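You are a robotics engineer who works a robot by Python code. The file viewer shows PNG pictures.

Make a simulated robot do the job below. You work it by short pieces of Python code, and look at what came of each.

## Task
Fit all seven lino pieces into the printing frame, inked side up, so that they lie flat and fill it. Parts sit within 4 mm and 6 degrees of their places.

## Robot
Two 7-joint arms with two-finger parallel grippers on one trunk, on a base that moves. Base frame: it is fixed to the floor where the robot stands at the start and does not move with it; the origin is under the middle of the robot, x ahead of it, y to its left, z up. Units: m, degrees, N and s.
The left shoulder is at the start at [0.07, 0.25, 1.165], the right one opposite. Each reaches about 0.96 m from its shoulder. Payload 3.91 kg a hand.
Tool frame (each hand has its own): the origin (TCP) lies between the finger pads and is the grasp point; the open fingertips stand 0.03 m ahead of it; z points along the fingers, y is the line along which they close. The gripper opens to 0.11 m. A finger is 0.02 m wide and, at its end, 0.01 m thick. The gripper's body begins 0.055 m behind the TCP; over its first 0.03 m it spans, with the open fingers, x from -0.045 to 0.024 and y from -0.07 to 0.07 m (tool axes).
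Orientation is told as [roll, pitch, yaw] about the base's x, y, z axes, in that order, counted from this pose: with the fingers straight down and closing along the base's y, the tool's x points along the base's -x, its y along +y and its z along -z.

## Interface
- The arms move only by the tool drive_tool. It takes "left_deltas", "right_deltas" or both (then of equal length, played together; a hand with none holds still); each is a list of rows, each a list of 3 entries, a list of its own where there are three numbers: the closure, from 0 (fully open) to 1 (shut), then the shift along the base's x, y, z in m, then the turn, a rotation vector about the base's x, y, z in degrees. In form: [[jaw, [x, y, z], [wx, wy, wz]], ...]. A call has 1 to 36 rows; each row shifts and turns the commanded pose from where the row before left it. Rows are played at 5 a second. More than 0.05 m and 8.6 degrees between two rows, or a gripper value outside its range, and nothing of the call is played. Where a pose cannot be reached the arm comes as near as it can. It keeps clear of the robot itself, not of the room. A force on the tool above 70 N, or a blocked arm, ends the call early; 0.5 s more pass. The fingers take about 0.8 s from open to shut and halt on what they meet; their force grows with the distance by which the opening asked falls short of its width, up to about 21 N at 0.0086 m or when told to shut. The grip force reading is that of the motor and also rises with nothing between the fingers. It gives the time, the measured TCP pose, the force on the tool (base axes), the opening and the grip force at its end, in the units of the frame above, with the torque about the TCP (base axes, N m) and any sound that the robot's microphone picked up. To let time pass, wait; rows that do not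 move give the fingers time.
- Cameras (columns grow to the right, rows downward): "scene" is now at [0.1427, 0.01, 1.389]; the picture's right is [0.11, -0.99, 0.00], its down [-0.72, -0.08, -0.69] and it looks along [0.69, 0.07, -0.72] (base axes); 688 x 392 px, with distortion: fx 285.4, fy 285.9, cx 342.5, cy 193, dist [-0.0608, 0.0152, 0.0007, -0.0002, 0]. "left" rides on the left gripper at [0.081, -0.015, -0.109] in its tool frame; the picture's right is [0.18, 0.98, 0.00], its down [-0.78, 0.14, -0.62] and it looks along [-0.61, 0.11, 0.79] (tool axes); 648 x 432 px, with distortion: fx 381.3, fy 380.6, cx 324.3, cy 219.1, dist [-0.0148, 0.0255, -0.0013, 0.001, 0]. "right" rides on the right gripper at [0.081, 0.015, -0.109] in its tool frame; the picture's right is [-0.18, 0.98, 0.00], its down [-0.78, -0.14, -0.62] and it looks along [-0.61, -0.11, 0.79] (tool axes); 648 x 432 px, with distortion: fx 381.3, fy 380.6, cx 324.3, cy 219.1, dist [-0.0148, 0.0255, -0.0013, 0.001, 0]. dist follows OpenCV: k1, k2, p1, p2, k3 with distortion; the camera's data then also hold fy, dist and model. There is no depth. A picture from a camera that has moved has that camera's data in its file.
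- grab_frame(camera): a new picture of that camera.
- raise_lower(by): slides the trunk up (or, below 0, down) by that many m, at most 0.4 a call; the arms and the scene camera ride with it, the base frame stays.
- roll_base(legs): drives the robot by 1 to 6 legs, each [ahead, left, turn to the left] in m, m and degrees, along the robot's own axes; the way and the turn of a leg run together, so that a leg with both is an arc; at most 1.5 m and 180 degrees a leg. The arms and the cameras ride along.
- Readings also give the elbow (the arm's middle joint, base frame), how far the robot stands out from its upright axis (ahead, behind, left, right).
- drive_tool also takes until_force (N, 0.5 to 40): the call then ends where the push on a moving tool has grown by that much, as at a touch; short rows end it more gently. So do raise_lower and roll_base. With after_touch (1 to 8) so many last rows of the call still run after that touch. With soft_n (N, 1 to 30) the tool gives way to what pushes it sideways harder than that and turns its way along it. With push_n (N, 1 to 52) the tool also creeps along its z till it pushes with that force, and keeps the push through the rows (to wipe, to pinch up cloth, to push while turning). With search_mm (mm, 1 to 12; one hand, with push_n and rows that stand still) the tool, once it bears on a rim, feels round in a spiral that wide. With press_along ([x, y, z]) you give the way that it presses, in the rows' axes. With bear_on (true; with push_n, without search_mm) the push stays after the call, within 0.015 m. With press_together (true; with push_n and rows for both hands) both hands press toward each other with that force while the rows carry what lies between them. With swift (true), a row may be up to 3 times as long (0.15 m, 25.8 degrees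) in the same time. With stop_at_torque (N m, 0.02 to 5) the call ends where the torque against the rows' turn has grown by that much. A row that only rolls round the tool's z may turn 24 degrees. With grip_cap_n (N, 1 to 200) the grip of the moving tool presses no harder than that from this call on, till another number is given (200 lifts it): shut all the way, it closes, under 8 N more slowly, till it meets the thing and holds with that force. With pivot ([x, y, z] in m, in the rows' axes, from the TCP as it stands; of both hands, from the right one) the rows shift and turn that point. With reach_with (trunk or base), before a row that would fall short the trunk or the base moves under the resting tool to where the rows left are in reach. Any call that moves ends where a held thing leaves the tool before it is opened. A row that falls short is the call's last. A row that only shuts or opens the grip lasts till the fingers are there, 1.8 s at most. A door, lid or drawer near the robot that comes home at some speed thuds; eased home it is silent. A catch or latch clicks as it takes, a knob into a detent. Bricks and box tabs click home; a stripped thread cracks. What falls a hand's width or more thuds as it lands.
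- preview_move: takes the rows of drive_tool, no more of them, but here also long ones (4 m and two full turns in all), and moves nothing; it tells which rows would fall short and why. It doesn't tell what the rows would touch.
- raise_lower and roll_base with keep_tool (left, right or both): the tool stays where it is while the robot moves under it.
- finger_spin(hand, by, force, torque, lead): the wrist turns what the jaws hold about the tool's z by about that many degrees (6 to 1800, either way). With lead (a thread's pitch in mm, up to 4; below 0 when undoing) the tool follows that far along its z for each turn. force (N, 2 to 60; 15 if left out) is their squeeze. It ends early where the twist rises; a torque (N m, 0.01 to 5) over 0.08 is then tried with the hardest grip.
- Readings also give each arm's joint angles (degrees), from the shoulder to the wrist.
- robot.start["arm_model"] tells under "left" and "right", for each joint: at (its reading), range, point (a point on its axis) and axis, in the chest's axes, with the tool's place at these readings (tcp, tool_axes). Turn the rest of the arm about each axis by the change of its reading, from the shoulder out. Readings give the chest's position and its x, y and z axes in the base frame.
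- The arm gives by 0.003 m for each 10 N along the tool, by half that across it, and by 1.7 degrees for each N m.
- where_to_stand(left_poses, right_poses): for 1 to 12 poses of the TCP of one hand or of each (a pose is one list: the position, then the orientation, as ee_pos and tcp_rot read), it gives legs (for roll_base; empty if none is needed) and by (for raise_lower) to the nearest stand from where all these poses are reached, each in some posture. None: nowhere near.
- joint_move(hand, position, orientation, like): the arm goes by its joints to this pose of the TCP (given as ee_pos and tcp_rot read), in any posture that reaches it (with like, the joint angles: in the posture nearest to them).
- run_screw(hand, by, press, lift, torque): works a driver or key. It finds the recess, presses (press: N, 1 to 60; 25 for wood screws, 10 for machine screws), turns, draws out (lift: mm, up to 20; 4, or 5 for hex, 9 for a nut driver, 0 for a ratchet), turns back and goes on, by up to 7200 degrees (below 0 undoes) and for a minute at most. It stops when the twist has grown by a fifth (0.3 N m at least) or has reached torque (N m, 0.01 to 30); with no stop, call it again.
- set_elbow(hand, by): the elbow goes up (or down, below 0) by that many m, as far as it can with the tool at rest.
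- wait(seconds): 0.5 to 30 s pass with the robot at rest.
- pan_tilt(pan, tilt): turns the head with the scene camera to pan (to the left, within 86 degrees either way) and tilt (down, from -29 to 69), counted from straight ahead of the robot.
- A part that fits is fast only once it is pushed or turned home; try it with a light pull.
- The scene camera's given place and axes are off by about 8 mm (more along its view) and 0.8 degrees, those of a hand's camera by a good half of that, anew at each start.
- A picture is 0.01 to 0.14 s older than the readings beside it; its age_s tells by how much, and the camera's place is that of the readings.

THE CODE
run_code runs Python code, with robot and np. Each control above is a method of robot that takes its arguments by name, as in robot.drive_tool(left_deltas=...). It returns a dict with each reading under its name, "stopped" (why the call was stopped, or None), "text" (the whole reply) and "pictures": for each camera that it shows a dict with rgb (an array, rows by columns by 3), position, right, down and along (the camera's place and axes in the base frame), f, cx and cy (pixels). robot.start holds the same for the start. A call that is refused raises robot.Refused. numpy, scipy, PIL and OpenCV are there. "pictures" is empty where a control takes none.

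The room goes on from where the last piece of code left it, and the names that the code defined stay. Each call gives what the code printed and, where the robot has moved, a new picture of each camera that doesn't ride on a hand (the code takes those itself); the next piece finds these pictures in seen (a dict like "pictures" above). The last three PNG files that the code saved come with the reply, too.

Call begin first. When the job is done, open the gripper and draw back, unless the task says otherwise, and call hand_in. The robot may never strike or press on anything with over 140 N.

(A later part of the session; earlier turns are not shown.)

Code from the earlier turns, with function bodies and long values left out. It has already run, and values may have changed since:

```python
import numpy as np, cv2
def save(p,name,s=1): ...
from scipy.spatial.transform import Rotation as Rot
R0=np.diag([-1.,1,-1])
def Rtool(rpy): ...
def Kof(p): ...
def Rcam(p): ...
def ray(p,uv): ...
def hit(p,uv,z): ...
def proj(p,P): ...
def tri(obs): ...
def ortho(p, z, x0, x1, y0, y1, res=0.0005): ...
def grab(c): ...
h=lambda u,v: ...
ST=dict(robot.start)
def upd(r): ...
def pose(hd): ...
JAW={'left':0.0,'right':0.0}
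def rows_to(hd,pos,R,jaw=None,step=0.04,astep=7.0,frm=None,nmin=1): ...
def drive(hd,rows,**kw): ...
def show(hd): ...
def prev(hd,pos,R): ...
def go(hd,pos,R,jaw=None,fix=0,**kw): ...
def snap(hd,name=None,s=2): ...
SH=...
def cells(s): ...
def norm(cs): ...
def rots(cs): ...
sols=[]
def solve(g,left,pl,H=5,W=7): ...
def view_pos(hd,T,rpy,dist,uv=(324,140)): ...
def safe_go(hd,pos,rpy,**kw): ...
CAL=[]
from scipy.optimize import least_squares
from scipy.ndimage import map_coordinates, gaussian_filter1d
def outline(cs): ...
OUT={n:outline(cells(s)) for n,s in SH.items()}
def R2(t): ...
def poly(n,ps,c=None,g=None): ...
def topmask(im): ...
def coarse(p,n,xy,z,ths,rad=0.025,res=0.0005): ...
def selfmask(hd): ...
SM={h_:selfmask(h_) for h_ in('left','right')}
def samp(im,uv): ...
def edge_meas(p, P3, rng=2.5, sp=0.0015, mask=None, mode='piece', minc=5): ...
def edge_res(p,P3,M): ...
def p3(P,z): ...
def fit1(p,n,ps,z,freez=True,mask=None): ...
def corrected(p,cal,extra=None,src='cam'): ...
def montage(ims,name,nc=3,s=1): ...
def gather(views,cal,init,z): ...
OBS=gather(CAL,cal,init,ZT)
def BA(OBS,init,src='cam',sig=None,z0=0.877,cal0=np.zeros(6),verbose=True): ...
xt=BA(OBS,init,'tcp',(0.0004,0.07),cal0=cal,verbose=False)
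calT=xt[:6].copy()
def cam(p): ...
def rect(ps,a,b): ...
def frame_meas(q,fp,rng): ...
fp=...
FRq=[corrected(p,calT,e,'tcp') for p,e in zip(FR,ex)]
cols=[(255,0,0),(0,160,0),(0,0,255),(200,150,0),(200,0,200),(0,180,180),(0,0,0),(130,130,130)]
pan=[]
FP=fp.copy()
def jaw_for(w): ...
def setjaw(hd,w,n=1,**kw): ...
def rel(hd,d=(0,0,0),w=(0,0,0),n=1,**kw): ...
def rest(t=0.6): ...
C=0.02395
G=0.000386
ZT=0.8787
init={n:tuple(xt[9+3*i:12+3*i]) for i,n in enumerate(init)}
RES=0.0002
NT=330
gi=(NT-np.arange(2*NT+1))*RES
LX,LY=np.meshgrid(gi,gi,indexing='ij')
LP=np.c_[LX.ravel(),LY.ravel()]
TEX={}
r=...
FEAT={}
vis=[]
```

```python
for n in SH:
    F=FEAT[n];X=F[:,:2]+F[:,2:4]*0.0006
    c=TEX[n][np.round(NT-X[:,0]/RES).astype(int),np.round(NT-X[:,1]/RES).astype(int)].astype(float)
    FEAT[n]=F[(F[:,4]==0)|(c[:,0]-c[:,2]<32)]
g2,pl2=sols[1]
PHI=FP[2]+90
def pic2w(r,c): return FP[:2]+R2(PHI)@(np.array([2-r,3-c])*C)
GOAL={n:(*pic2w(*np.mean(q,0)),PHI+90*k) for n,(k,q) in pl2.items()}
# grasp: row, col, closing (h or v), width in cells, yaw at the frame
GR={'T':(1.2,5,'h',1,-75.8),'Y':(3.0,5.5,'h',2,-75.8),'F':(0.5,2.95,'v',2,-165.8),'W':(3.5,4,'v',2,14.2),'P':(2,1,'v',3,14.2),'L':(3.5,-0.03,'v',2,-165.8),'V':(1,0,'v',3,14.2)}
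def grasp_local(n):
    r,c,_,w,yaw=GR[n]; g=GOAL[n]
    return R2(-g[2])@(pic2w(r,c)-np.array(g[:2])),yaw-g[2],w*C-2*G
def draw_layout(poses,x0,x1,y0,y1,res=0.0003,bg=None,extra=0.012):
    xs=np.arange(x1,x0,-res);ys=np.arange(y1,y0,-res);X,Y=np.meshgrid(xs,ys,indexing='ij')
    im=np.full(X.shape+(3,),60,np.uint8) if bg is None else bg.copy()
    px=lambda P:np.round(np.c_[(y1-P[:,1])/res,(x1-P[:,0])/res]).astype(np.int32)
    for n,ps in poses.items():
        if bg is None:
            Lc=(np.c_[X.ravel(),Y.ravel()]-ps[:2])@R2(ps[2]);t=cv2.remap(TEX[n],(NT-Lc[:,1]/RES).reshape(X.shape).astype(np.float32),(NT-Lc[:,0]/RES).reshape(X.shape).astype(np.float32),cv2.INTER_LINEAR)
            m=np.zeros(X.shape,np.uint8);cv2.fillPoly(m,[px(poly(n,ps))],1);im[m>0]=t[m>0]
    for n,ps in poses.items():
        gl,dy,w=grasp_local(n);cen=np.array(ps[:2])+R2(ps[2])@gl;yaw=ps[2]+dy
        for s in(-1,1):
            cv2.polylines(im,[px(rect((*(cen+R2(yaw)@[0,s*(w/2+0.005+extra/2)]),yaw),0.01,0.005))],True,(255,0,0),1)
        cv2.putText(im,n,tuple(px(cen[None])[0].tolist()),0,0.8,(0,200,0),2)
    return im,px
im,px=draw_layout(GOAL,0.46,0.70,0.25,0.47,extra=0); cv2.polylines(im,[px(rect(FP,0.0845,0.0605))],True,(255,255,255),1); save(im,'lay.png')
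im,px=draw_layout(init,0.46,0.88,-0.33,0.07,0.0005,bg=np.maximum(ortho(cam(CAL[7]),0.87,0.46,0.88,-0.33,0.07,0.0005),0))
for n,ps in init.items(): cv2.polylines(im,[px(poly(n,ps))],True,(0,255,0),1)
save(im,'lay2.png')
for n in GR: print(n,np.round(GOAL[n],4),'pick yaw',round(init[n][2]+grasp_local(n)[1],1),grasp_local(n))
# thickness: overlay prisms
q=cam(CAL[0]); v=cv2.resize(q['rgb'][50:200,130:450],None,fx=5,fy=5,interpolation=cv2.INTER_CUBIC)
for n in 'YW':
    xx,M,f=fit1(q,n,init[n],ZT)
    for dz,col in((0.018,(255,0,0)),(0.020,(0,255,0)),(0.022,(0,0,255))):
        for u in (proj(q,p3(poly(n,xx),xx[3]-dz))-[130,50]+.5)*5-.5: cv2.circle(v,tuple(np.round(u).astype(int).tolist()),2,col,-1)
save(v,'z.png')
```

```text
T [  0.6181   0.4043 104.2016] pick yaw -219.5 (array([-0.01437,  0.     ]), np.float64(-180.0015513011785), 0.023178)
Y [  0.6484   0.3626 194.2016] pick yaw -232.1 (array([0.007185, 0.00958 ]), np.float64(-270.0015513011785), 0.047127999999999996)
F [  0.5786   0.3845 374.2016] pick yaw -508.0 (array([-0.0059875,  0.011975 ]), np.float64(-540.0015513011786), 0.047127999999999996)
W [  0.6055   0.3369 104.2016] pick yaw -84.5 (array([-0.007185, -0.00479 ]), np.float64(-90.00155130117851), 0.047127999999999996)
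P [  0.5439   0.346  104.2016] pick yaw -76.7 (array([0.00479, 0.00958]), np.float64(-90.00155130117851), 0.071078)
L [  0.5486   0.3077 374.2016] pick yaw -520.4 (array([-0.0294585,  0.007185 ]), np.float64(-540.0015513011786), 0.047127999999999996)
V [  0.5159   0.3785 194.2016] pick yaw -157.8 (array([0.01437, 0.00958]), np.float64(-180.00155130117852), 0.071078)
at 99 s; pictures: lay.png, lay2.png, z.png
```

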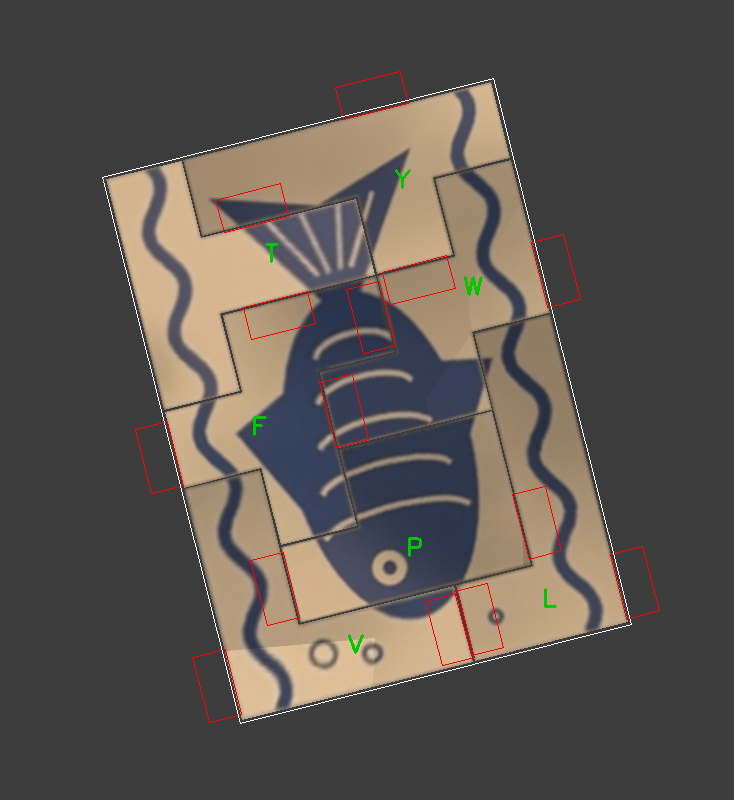

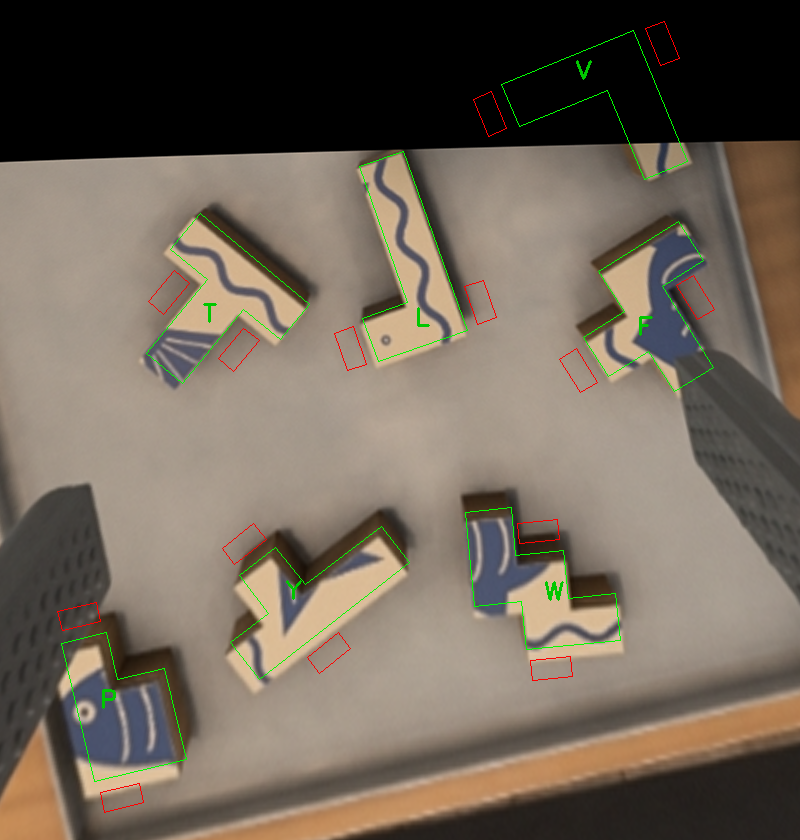

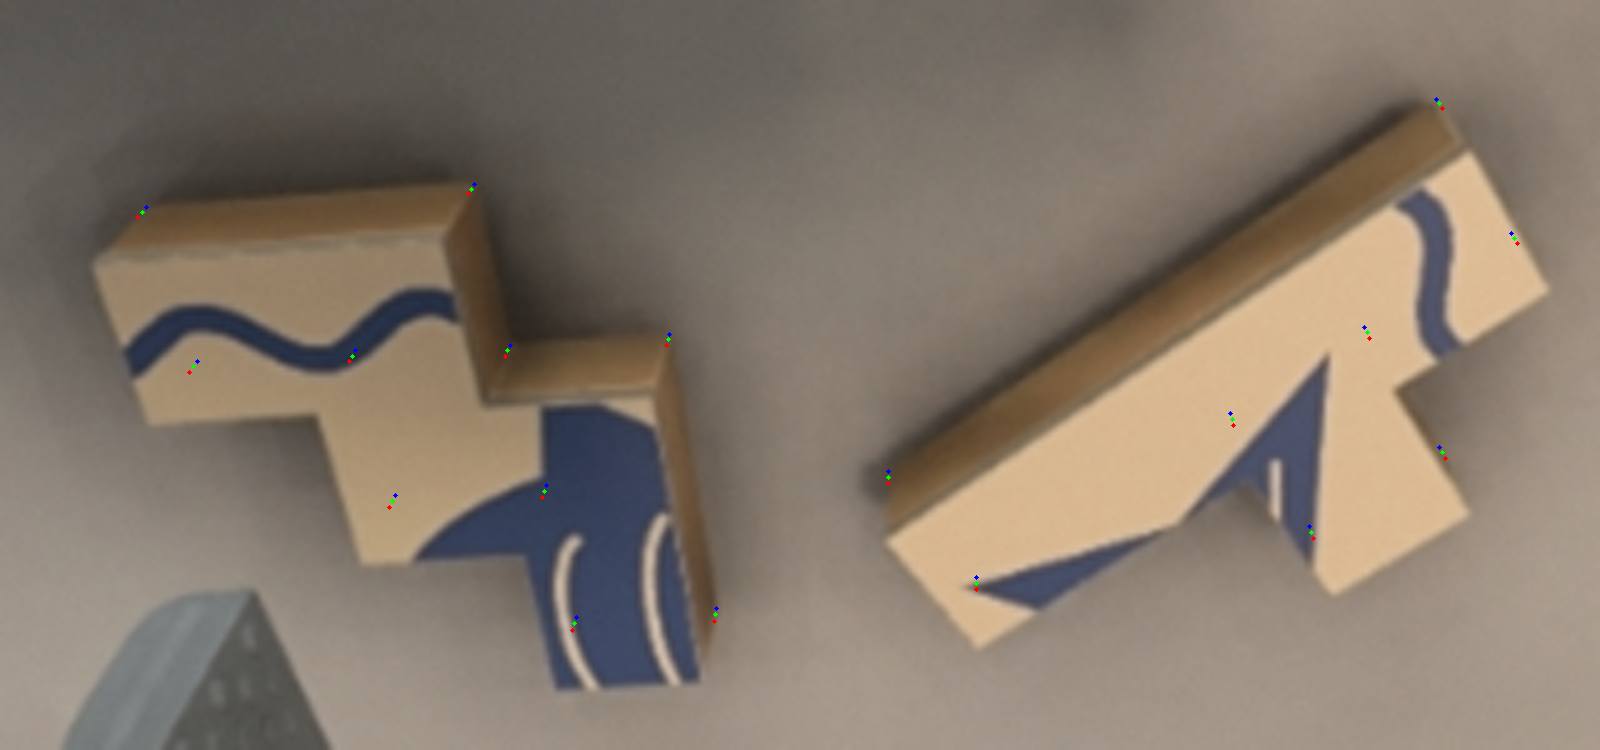

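```python
TH=0.022; ZF=FP[5]-0.0102
def hullmask(m,q,P3):
    uv=proj(q,P3); cv2.fillConvexPoly(m,cv2.convexHull(np.round(np.clip(uv,-3000,3000)).astype(np.int32)),1)
def handmask(p):
    m=np.zeros((432,648),np.uint8); q=cam(p); w=p['w']
    for s in(-1,1):
        for z0,z1,t0,t1 in((0.03,0.005,0.010,0.011),(0.008,-0.055,0.016,0.022)):
            B=np.array([[x,s*(w/2+y),z] for x in(-.0105,.0105) for z,t in((z0,t0),(z1,t1)) for y in(0,t)])
            hullmask(m,q,B@p['Rt'].T+p['tcp'])
    cv2.fillPoly(m,[np.array([(0,312),(585,232),(648,240),(648,432),(0,432)],np.int32)],1)
    return cv2.dilate(m,np.ones((9,9),np.uint8))
def Rp(s): return Rot.from_rotvec([s[4],s[5],0],degrees=True).as_matrix()@Rot.from_euler('z',s[3],degrees=True).as_matrix()
def W3(s,L,dz=0.): return np.c_[L,np.full(len(L),dz)]@Rp(s).T+s[:3]
def piecemask(q,n,s,dil=7):
    m=np.zeros((432,648),np.uint8)
    for c in OUT[n][2]:
        L=(c+np.array([[.5,.5],[.5,-.5],[-.5,-.5],[-.5,.5]]))*C
        P=np.vstack([W3(s,L),W3(s,L,-TH)])
        if ((P-q['position'])@q['along']).min()>0.03: hullmask(m,q,P)
    return cv2.dilate(m,np.ones((dil,dil),np.uint8))
def meas(q,lum,X,N,rng,mask,minc=5):
    u=proj(q,X); Tn=np.cross(N,[0,0,1.]); d=proj(q,X+Tn*1e-4)-u; d/=np.linalg.norm(d,axis=1,keepdims=True)
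    nn=np.c_[-d[:,1],d[:,0]]; sg=np.sign(((proj(q,X+N*1e-4)-u)*nn).sum(1)); nn*=sg[:,None]
    ok=(u[:,0]>6)&(u[:,0]<641)&(u[:,1]>6)&(u[:,1]<425)&((X-q['position'])@q['along']>0.03)
    ok[ok]&=mask[u[ok,1].astype(int),u[ok,0].astype(int)]==0
    idx=np.nonzero(ok)[0]; ss=np.arange(-rng-2,rng+2.01,0.25)
    if len(idx)==0: return idx,np.zeros((0,2)),np.zeros((0,2))
    pr=0
    for e in(-.7,0,.7):
        U=u[idx,None]+ss[None,:,None]*nn[idx,None]+e*d[idx,None]; pr=pr+map_coordinates(lum,[U[...,1],U[...,0]],order=1,mode='nearest')/3
    g=(-gaussian_filter1d(pr,2,axis=1,order=1)*4)[:,8:-8]; k=g.argmax(1); r=np.arange(len(k))
    good=(k>0)&(k<g.shape[1]-1)&(g[r,k]>minc); k=np.clip(k,1,g.shape[1]-2)
    de=0.5*(g[r,k-1]-g[r,k+1])/(g[r,k-1]-2*g[r,k]+g[r,k+1]-1e-9)
    um=u[idx]+(ss[8+k]+de*.25)[:,None]*nn[idx]
    return idx[good],um[good],nn[idx][good]
FIN=np.array([0.0845,0.0605])
def frame_feats(o):
    X=[];N=[];K=[]
    for ax,s in((0,1),(0,-1),(1,1),(1,-1)):
        nl=np.zeros(2);nl[ax]=s;nn=R2(FP[2])@nl;tt=np.array([-nn[1],nn[0]]);dc=(o[:2]-FP[:2])@nn;h_=o[2]-FP[5]
        if dc<FP[3+ax]-0.003:
            for t in np.arange(-FP[4-ax]+0.003,FP[4-ax]-0.002,0.002): X.append([*(FP[:2]+nn*FP[3+ax]+tt*t),FP[5]]);N.append([*-nn,0]);K.append(0)
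        if (FIN[ax]-dc)/h_>0.25:
            for t in np.arange(-FIN[1-ax]+0.008,FIN[1-ax]-0.008,0.002): X.append([*(FP[:2]+nn*FIN[ax]+tt*t),ZF]);N.append([*nn,0]);K.append(1)
    return np.array(X),np.array(N),np.array(K)
def track(p,pcs={},frame=True,rngs=(4,2.5,1.5),name=None,csig=(0.0004,0.08),quiet=False,e0=None):
    names=list(pcs); lum=(p['rgb'][...,0].astype(float)+p['rgb'][...,1])/2; hm=handmask(p)
    x0=np.r_[np.zeros(6),np.ravel([pcs[n][0] for n in names])]; sg=np.r_[[csig[0]]*3,[csig[1]]*3,np.ravel([pcs[n][1] for n in names])]; x=x0.copy()
    if e0 is not None: x[:6]=e0
    for rng in rngs:
        q=corrected(p,calT,x[:6],'tcp'); S={n:x[6+6*i:12+6*i] for i,n in enumerate(names)}; PM={n:piecemask(q,n,S[n]) for n in names}; ms=[]
        for n in names:
            F=FEAT[n]; m1=hm.copy(); m0=hm.copy()
            for o in names:
                if o!=n:
                    m0|=PM[o]
                    if S[o][2]>S[n][2]+0.0015: m1|=PM[o]
            X=W3(S[n],F[:,:2]);N=np.c_[F[:,2:4],np.zeros(len(F))]@Rp(S[n]).T; parts=[]
            for ty,m in((0,m0),(1,m1)):
                sel=np.nonzero(F[:,4]==ty)[0]; i,um,nn=meas(q,lum,X[sel],N[sel],rng,m,7); parts.append((F[sel[i],:2],um,nn))
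            ms.append([np.vstack(z) for z in zip(*parts)])
        if frame:
            m=hm.copy()
            for n in names: m|=PM[n]
            X,N,K=frame_feats(q['position']); i,um,nn=meas(q,lum,X,N,rng,m,5); fm=(X[i],um,nn,np.where(K[i]==0,1,0.5))
        def f(x,split=False):
            q=corrected(p,calT,x[:6],'tcp')
            r=[((proj(q,W3(x[6+6*i:12+6*i],L))-um)*nn).sum(1) for i,(L,um,nn) in enumerate(ms)]
            if frame: r.append(((proj(q,fm[0])-fm[1])*fm[2]).sum(1)*fm[3])
            if split: return r
            r=np.concatenate(r); c=0.25*rng; r=np.sign(r)*c*np.sqrt(np.log1p((r/c)**2))
            return np.r_[r/0.8,(x-x0)/sg]
        r=least_squares(f,x,x_scale=np.minimum(sg,np.tile([1e-3]*3+[.3]*3,len(names)+1)),method='lm');x=r.x
    sd=np.sqrt(np.diag(np.linalg.inv(r.jac.T@r.jac))); rs=f(x,True)
    out={'e':x[:6],'sde':sd[:6],'q':corrected(p,calT,x[:6],'tcp'),'p':p}
    q0=cam(p); dR=Rot.from_rotvec(x[3:6],degrees=True).as_matrix()
    out['tcp']=out['q']['position']+dR@(p['tcp']-q0['position']); out['Rt']=dR@p['Rt']
    for i,n in enumerate(names): out[n]=x[6+6*i:12+6*i]; out['sd'+n]=sd[6+6*i:12+6*i]; out['n'+n]=(len(rs[i]),np.median(abs(rs[i])) if len(rs[i]) else 9)
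    if not quiet:
        print(' cam e',(x[:6]*K6).round(2),'sd',(sd[:6]*K6).round(2),('frame n %d med %.2f'%(len(rs[-1]),np.median(abs(rs[-1])))) if frame and len(rs[-1]) else '')
    if name:
        q=out['q'];v=cv2.resize(p['rgb'],None,fx=2.5,fy=2.5,interpolation=cv2.INTER_CUBIC)
        for i,(L,um,nn) in enumerate(ms):
            for u,e in zip(um,rs[i]): cv2.circle(v,tuple(np.round((u+.5)*2.5-.5).astype(int).tolist()),1,(0,255,0) if abs(e)<.5 else (255,0,0),-1)
        if frame:
            for u,e in zip(fm[1],rs[-1]): cv2.circle(v,tuple(np.round((u+.5)*2.5-.5).astype(int).tolist()),1,(0,255,255) if abs(e)<.5 else (255,0,0),-1)
        cs,_=cv2.findContours(cv2.resize(hm,None,fx=2.5,fy=2.5,interpolation=cv2.INTER_NEAREST),cv2.RETR_LIST,cv2.CHAIN_APPROX_SIMPLE);cv2.drawContours(v,cs,-1,(255,255,0),1)
        save(v[:800],name)
    return out
K6=np.array([1e3,1e3,1e3,1,1,1])
rel('right',(0,0,0.015)); rest()
last=None
for d in [(0,0,0),(.0003,0,0),(.0003,0,0),(.0003,0,0),(-.0003,0,0),(-.0003,0,0),(0,.0003,0),(0,.0003,0),(0,.0003,0),(0,-.0005,0),(0,-.0005,0),(0,0,-.001),(0,0,-.001)]:
    rel('right',d); rest(0.5); o=track(snap('right'),name='t.png',quiet=True)
    print(np.array(d)*1e3,'read',(o['p']['tcp']*1e3).round(2),'vis',(o['tcp']*1e3).round(2),(o['e']*K6).round(2))
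print(o['sde']*K6)
```

```text
[0. 0. 0.] read [579.1 359.9 930.2] vis [579.2  360.55 929.47] [ 0.09  0.44 -0.58  0.11  0.01  0.03]
[0.3 0.  0. ] read [579.1 359.9 930.3] vis [579.2  360.55 929.48] [ 0.08  0.44 -0.66  0.11  0.01  0.02]
[0.3 0.  0. ] read [579.8 359.5 929.8] vis [579.96 360.2  929.5 ] [ 0.14  0.52 -0.17  0.09  0.02  0.04]
[0.3 0.  0. ] read [579.8 359.5 929.8] vis [579.96 360.2  929.51] [ 0.14  0.51 -0.15  0.1   0.01  0.03]
[-0.3  0.   0. ] read [579.8 359.5 929.8] vis [579.98 360.19 929.52] [ 0.15  0.51 -0.14  0.1   0.01  0.03]
[-0.3  0.   0. ] read [579.8 359.5 929.8] vis [579.99 360.17 929.52] [ 0.17  0.49 -0.15  0.09  0.01  0.04]
[0.  0.3 0. ] read [579.8 359.5 929.8] vis [579.97 360.19 929.51] [ 0.14  0.51 -0.16  0.1   0.01  0.03]
[0.  0.3 0. ] read [579.9 361.6 930. ] vis [579.79 361.46 929.49] [-0.1  -0.21 -0.46  0.04  0.03  0.03]
[0.  0.3 0. ] read [579.9 361.6 930. ] vis [579.85 361.42 929.53] [-0.04 -0.24 -0.43  0.03  0.03  0.03]
[ 0.  -0.5  0. ] read [579.9 361.6 930. ] vis [579.84 361.41 929.51] [-0.05 -0.25 -0.45  0.03  0.03  0.03]
[ 0.  -0.5  0. ] read [580.9 359.6 929.6] vis [580.35 360.12 929.47] [-0.39  0.37 -0.01  0.08  0.1   0.02]
[ 0.  0. -1.] read [579.6 359.4 930.1] vis [580.09 360.18 928.52] [ 0.38  0.51 -1.38  0.14 -0.04  0.03]
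[ 0.  0. -1.] read [579.4 360.2 929. ] vis [580.06 360.37 927.49] [ 0.51 -0.01 -1.39  0.09 -0.05  0.04]
[0.24921877 0.22971167 0.10545396 0.05376193 0.05719259 0.04591651]
at 113 s; pictures: scene, t.png
```

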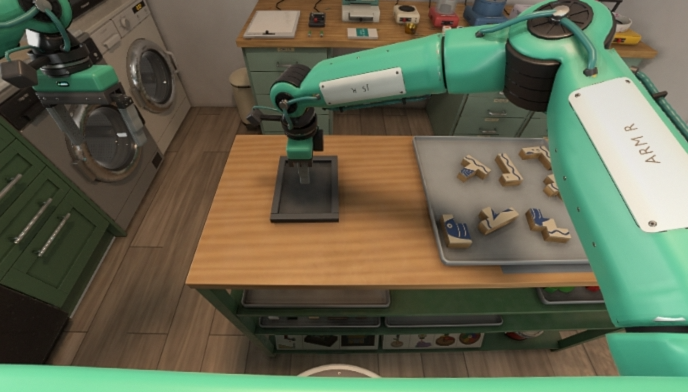

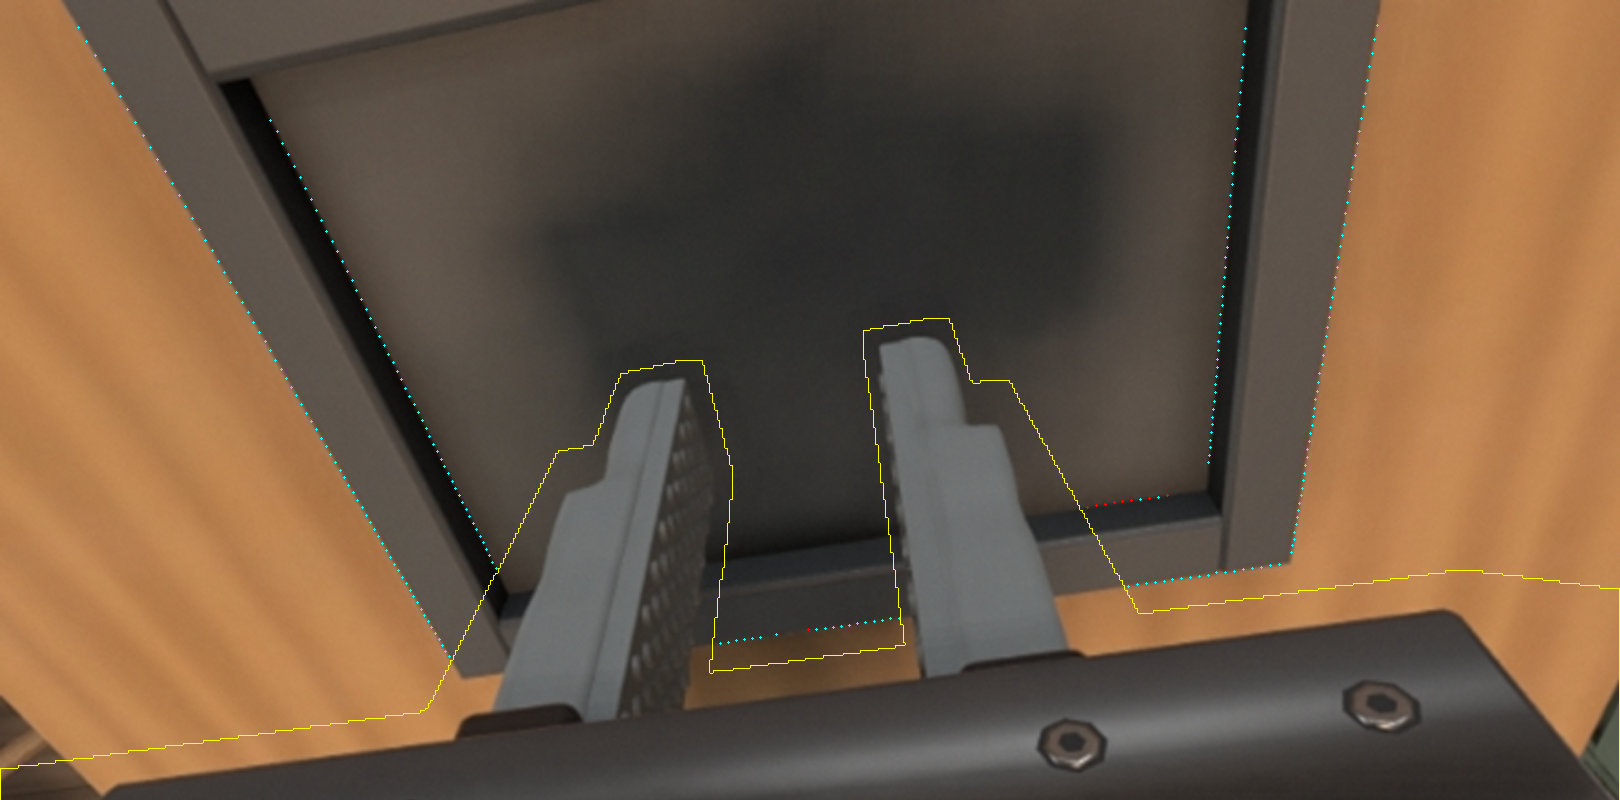

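```python
YAW=[-76.0]
def curyaw():
    y=ST['right_tcp_rot'][2]; YAW[0]=y+360*round((YAW[0]-y)/360); return YAW[0]
def move(pos,yaw,jaw=None,step=0.03,astep=7.,check=True,**kw):
    p0,Ra=pose('right'); y0=curyaw(); jaw=JAW['right'] if jaw is None else jaw
    d=np.array(pos)-p0; dy=yaw-y0
    n=max(1,int(np.ceil(np.linalg.norm(d)/step)),int(np.ceil(abs(dy)/astep)))
    tilt=Rot.from_matrix(Rtool([0,0,y0])@Ra.T).as_rotvec(degrees=True)
    rows=[[float(jaw),(d/n).tolist(),[0,0,dy/n]] for _ in range(n)]
    if np.linalg.norm(tilt)>0.6: rows=[[float(jaw),[0,0,0],tilt.tolist()]]+rows
    if check:
        t=robot.preview_move(right_deltas=rows[:36])['text']
        if 'every row is in reach' not in t: raise Exception(t)
    r=drive('right',rows,**kw); YAW[0]=yaw; return r
def s6(ps,z): return np.array([ps[0],ps[1],z,ps[2],0,0.])
ONTRAY=np.array([.003,.003,.0005,2,.1,.1])
def grasp_pose(n,s):
    gl,dy,w=grasp_local(n); return s[:2]+R2(s[3])@gl, s[3]+dy, w
def wrap(a): return (a+180)%360-180
def look_tray(n,name=None):
    rest(0.5); p=snap('right'); o=track(p,{n:(s6(init[n],ZT),ONTRAY)},frame=False,rngs=(6,3,1.5),name=name,quiet=True)
    xy,yaw,w=grasp_pose(n,o[n]); tipc=o['tcp']+o['Rt'][:,2]*0.025
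    ty=np.degrees(np.arctan2(-o['Rt'][0,1],o['Rt'][1,1]))
    d=xy-tipc[:2]; dyaw=wrap(yaw-ty); hz=o['tcp'][2]-0.03-o[n][2]
    print(n,'pose',(o[n]*K6).round(2),o['n'+n],'off',(d*1e3).round(2),'dyaw',round(dyaw,2),'tips above top',round(hz*1e3,2))
    return d,dyaw,hz,o
def hover(n,yaw_hint,extra=0.014):
    xy,yaw,w=grasp_pose(n,s6(init[n],ZT)); yaw=yaw+360*round((yaw_hint-yaw)/360)
    p0,_=pose('right')
    if p0[2]<0.97: rel('right',(0,0,0.98-p0[2]),n=3)
    move([*xy,0.98],yaw,jaw_for(w+extra))
    move([*xy,ZT+0.03+0.012],yaw,step=0.02); show('right')
hover('T',-219.5)
d,dyaw,hz,o=look_tray('T','t.png')
```

```text
right [ 0.7215 -0.0337  0.9202] [-0.2, 0.1, 140.3] F [-0.8, 0.0, -0.4] w 0.0371 g 0.1 q [107.4, 45.1, -124.6, 89.5, -76.9, 68.2, 89.9] t 119.8
T pose [731.19 -41.48 878.37 -39.56  -0.01  -0.  ] (291, np.float64(0.19056343295027428)) off [-1.48  1.14] dyaw 0.14 tips above top 12.57
at 120 s; pictures: scene, t.png
```

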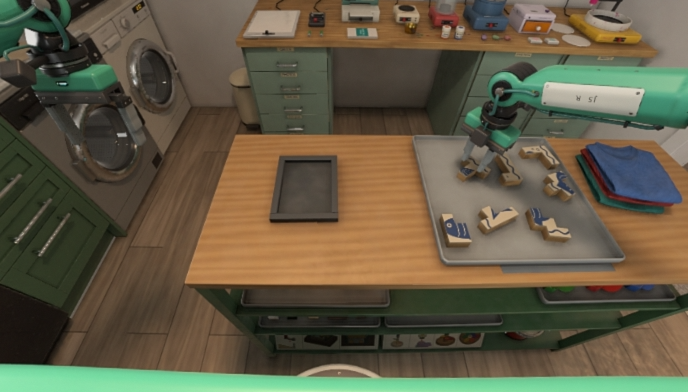

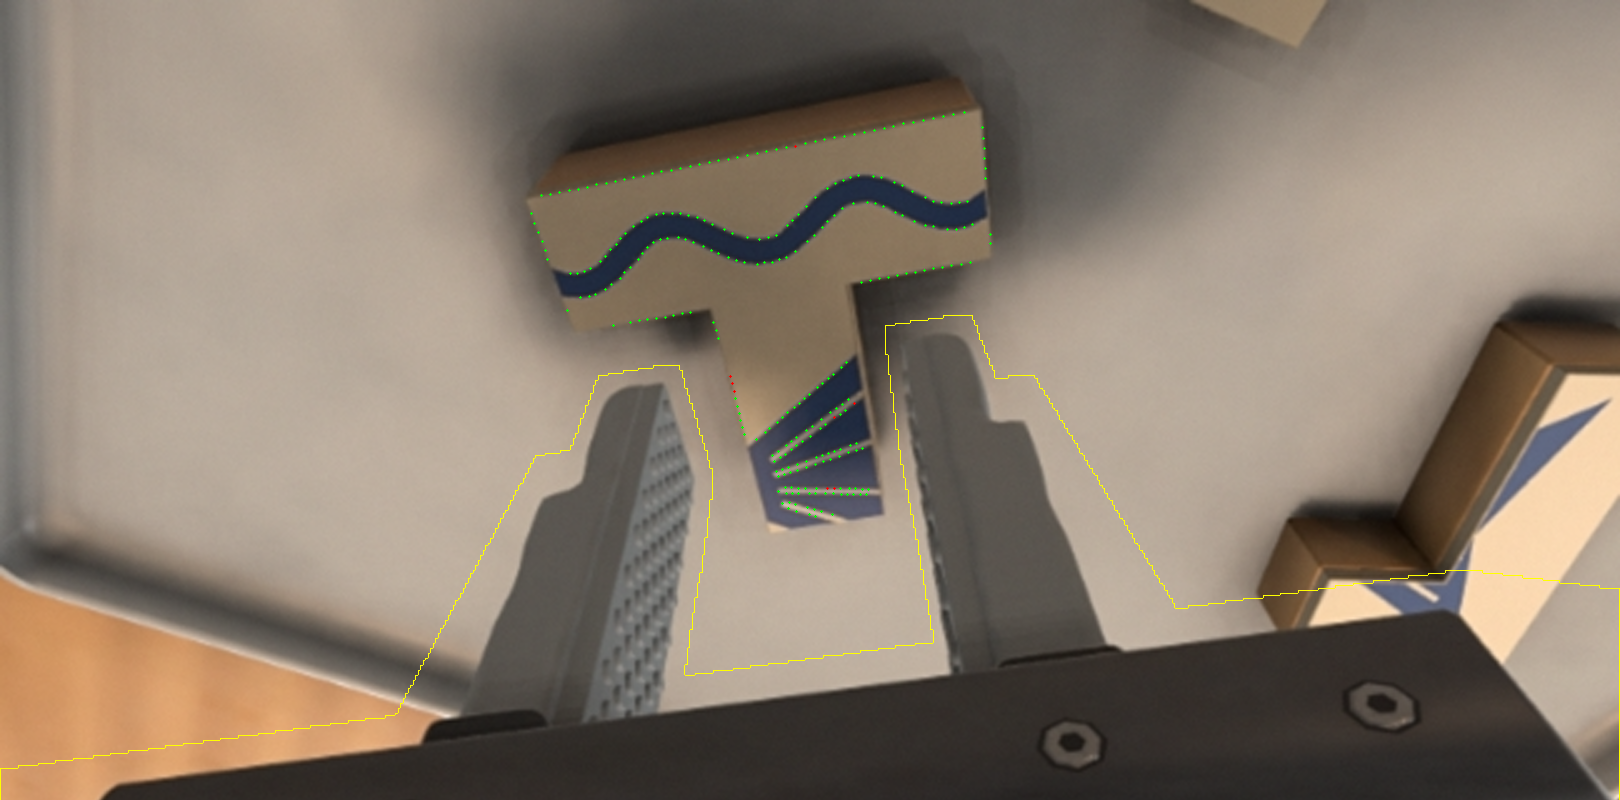

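```python
def descend(n,depth,d,dyaw,hz):
    rel('right',(d[0],d[1],-(hz-0.003)),(0,0,dyaw),n=2)
    d,dyaw,hz,o=look_tray(n)
    if np.linalg.norm(d)>0.0006 or abs(dyaw)>0.4:
        rel('right',(d[0],d[1],0),(0,0,dyaw)); d,dyaw,hz,o=look_tray(n)
    if np.linalg.norm(d)>0.0015: raise Exception('not aligned')
    r=rel('right',(0,0,-(hz+0.001+depth)),n=4,until_force=5)
    d,dyaw,hz,o=look_tray(n,'t0.png'); show('right')
    return r['stopped'] is None
ok=descend('T',0.009,d,dyaw,hz)
if ok:
    setjaw('right',0.0,grip_cap_n=20); rest(); show('right')
    d,dyaw,hz,o=look_tray('T','t.png')
```

```text
T pose [731.92 -40.37 877.99 -39.56  -0.02  -0.01] (287, np.float64(0.204845052917751)) off [-0.4   0.41] dyaw -0.36 tips above top 3.32
T pose [731.01 -40.06 878.41 -39.57  -0.02  -0.02] (274, np.float64(0.24399435568502775)) off [-0.55  0.95] dyaw -0.37 tips above top -10.09
right [ 0.7204 -0.0319  0.8981] [-0.2, 0.2, 140.8] F [-0.4, 0.9, -0.2] w 0.0371 g 0.1 q [105.3, 44.7, -124.9, 89.1, -78.0, 66.3, 89.8] t 123.5
right [ 0.7204 -0.0316  0.8982] [-0.1, 0.2, 140.8] F [0.3, -0.4, -0.6] w 0.0225 g 20.8 q [105.3, 44.7, -124.8, 89.0, -78.0, 66.3, 89.8] t 124.7
T pose [731.03 -40.14 878.36 -39.59  -0.01  -0.01] (262, np.float64(0.2317830798440862)) off [-0.51  0.61] dyaw -0.39 tips above top -9.91
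at 125 s; pictures: scene, t0.png, t.png
```

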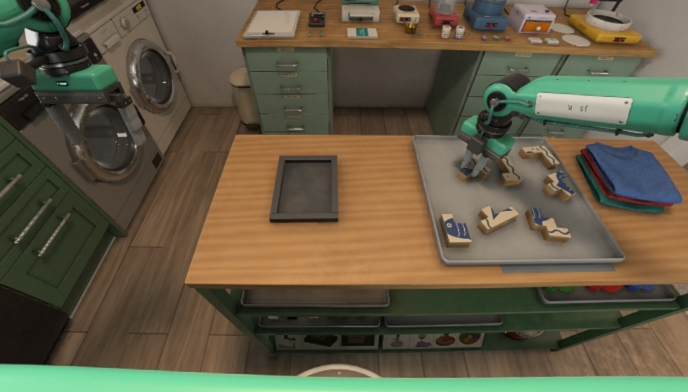

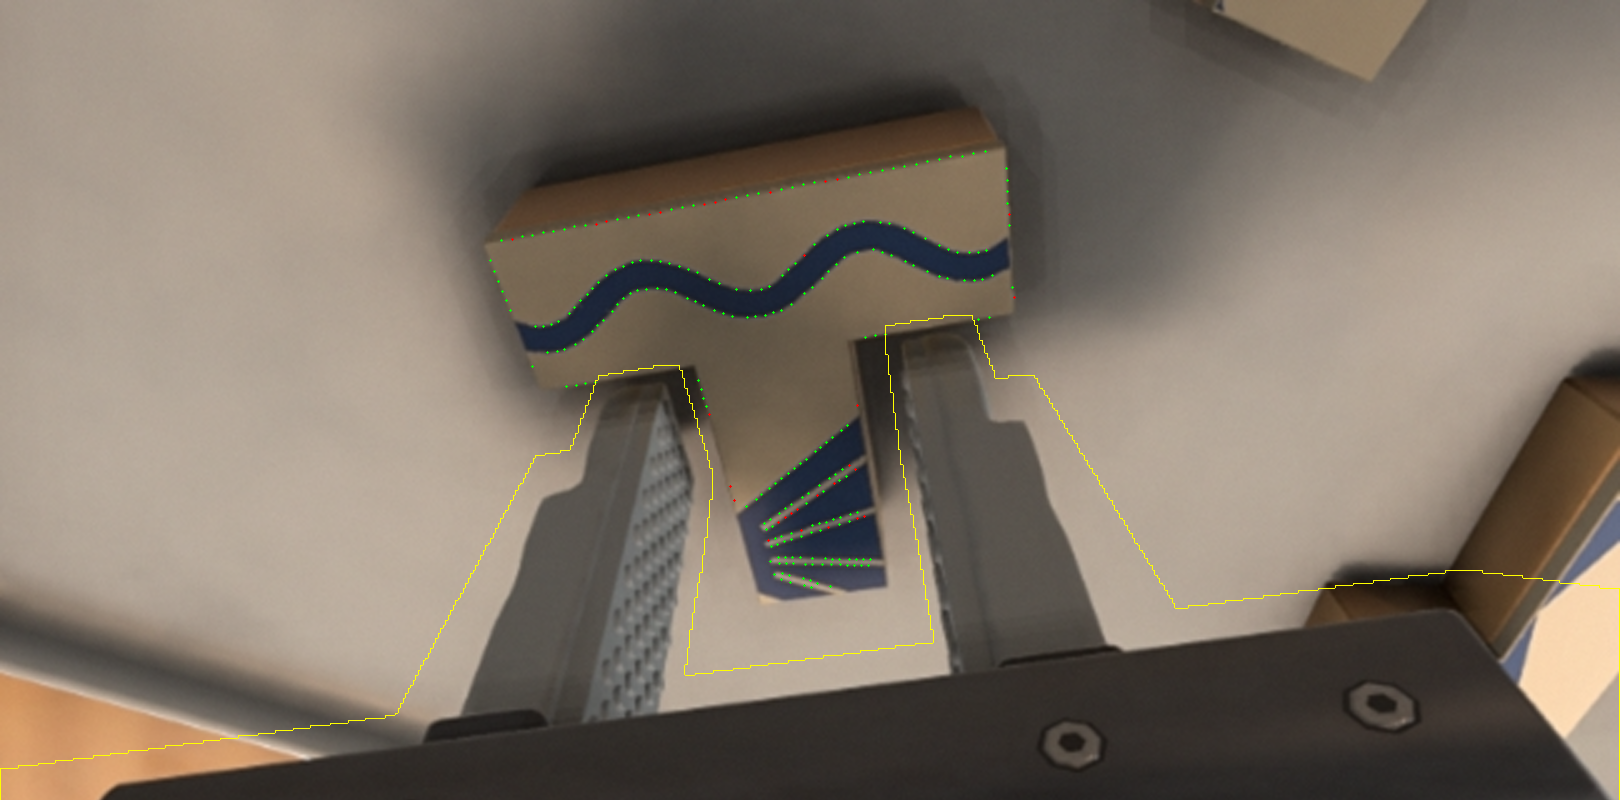

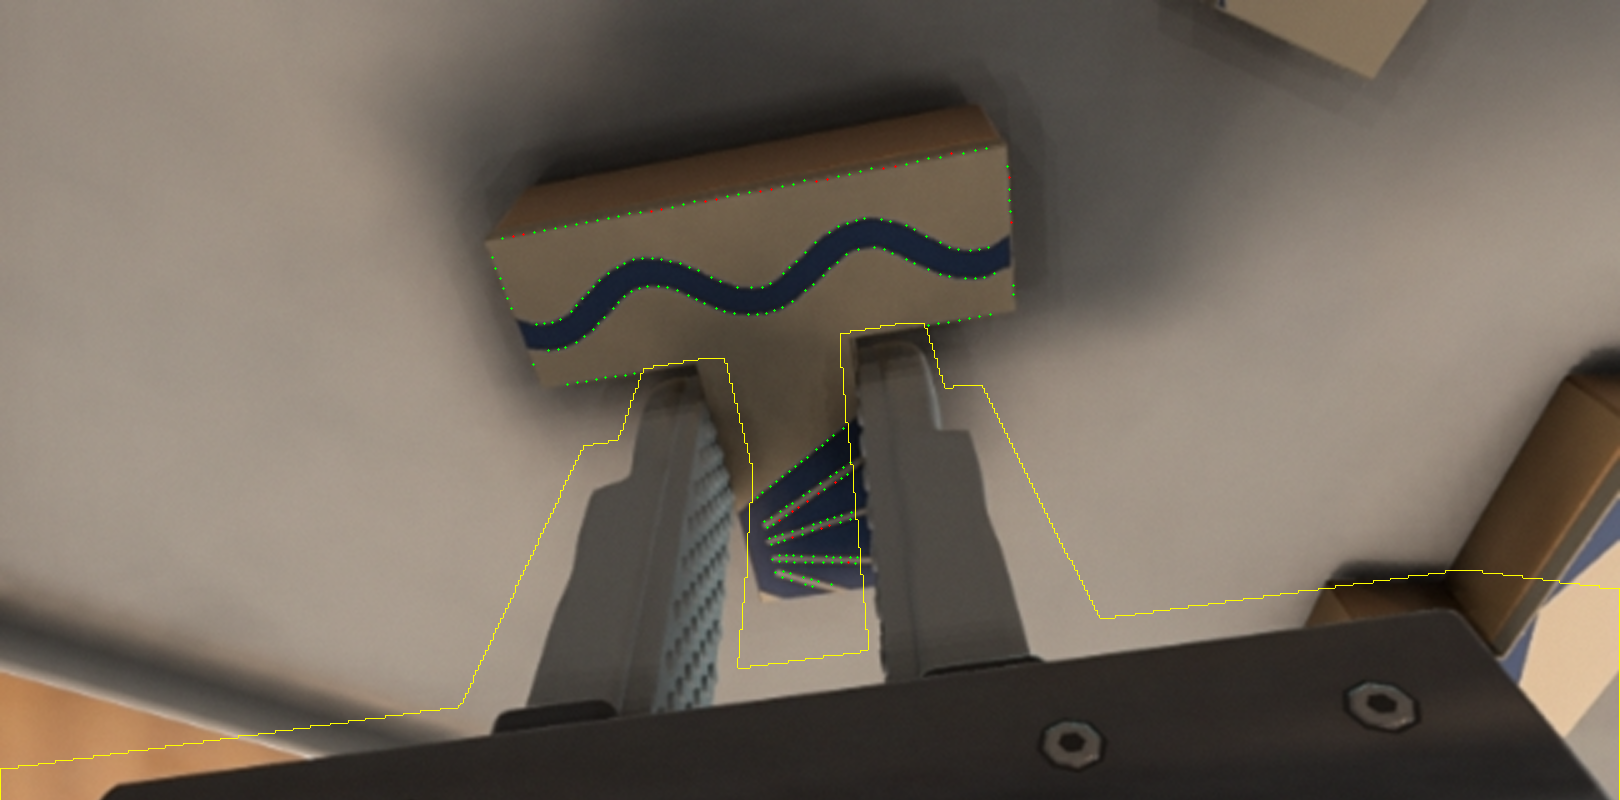

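```python
HELD={}
def set_held(n,o):
    s=o[n]; HELD['n']=n; HELD['t']=o['Rt'].T@(s[:3]-o['tcp']); HELD['R']=o['Rt'].T@Rp(s)
    return (HELD['t']*1e3).round(2), Rot.from_matrix(R0@HELD['R']).as_euler('zyx',degrees=True).round(2)
def held_s6(tcp,Rt,near=None):
    R=Rt@HELD['R']; z=R[:,2]; ax=np.cross([0,0,1],z); w=np.degrees(ax)
    Rz=Rot.from_rotvec(ax).as_matrix().T@R; th=np.degrees(np.arctan2(Rz[1,0],Rz[0,0]))
    if near is not None: th+=360*round((near-th)/360)
    return np.r_[tcp+Rt@HELD['t'],th,w[0],w[1]]
INHAND=np.array([.001,.001,.001,1,1,1])
def look_held(name=None):
    rest(0.5); p=snap('right'); n=HELD['n']
    o=track(p,{n:(held_s6(p['tcp'],p['Rt']),INHAND)},frame=False,rngs=(6,3,1.5),name=name,quiet=True)
    print('in hand',set_held(n,o),o['n'+n],'tilt',o[n][4:].round(2),'sd',(o['sd'+n]*K6).round(2)); return o
print(set_held('T',o))
rel('right',(0,0,0.012),n=3); look_held()
rel('right',(0,0,0.06),n=4); look_held('t0.png'); show('right')
PLACED={}
def carry(n,off=(0,0),h=0.032):
    # off: along the frame's long and short axes
    g=GOAL[n]; yaw=GR[n][4]; s=held_s6(*pose('right'),near=init[n][2]); 
    dth=g[2]-s[3]; dth+=360*round((yaw-curyaw()-dth)/360)
    tcp,Rt=pose('right'); r=R2(dth)@(tcp[:2]-s[:2]); xy=np.array(g[:2])+R2(FP[2])@off+r
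    y1=curyaw()+dth
    move([*xy,tcp[2]],y1,step=0.025,astep=6)
    move([*xy,ZF+h+TH+tcp[2]-s[2]],y1,step=0.015); show('right')
carry('T',h=0.020)
STATIC=np.array([.0003,.0003,.0001,.3,.05,.05])
def look_frame(name='t.png',off=(0,0),verbose=True,static=STATIC):
    rest(0.5); p=snap('right'); n=HELD['n']; g=GOAL[n]
    pcs={m:(PLACED[m],static) for m in PLACED}; pcs[n]=(held_s6(p['tcp'],p['Rt'],near=g[2]),INHAND)
    o=track(p,pcs,name=name,quiet=not verbose); s=o[n]; ih=set_held(n,o)
    bot=W3(s,np.zeros((1,2)),-TH)[0]; err=R2(-FP[2])@(bot[:2]-g[:2])
    print(n,'err(long,short)',(err*1e3).round(2),'dth',round(s[3]-g[2],2),'above floor',round((bot[2]-ZF)*1e3,2),'tilt',s[4:].round(2),'fit',o['n'+n][0],round(o['n'+n][1],2),'F',ST['right_ft_force'],'hand',ih)
    if verbose:
        for m in PLACED: print('   ',m,(R2(-FP[2])@(o[m][:2]-GOAL[m][:2])*1e3).round(2),round(o[m][3]-GOAL[m][2],2),'z',round((o[m][2]-ZF)*1e3,2),o['n'+m][0],round(o['n'+m][1],2))
    o['err']=err;o['dth']=s[3]-g[2];o['h']=bot[2]-ZF;o['bot']=bot;o['tilt']=s[4:]
    return o
o=look_frame()
```

```text
(array([13.6 , -0.06, 20.14]), array([179.61,  -0.17,   0.11]))
in hand (array([13.63, -0.09, 20.03]), array([179.59,   0.07,  -0.06])) (240, np.float64(0.2798560311997498)) tilt [ 0.02 -0.24] sd [0.41 0.42 0.46 0.19 0.4  0.39]
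in hand (array([13.58, -0.13, 20.17]), array([179.62,  -0.04,  -0.04])) (228, np.float64(0.27801465737271824)) tilt [ 0.01 -0.21] sd [0.42 0.42 0.5  0.19 0.41 0.43]
right [ 0.7208 -0.0315  0.9697] [-0.1, 0.2, 140.8] F [0.0, -0.3, -0.6] w 0.0225 g 21.7 q [112.1, 45.7, -123.6, 90.3, -74.3, 72.8, 88.9] t 128.5
right [0.6229 0.3925 0.9186] [-0.1, 0.1, -75.6] F [-0.2, 0.1, 0.1] w 0.0225 g 20.6 q [94.3, -2.8, -106.7, 65.4, -78.8, 76.3, -26.2] t 134.9
 cam e [ 0.39 -0.25 -0.58  0.04 -0.11  0.04] sd [0.23 0.32 0.19 0.06 0.06 0.06] frame n 159 med 0.26
T err(long,short) [2.08 0.82] dth 0.0 above floor 19.91 tilt [ 0.18 -0.29] fit 230 0.18 F [0.8, -0.1, -0.7] hand (array([13.74, -0.06, 19.85]), array([179.76,  -0.01,   0.31]))
at 135 s; pictures: scene, t0.png, t.png
```

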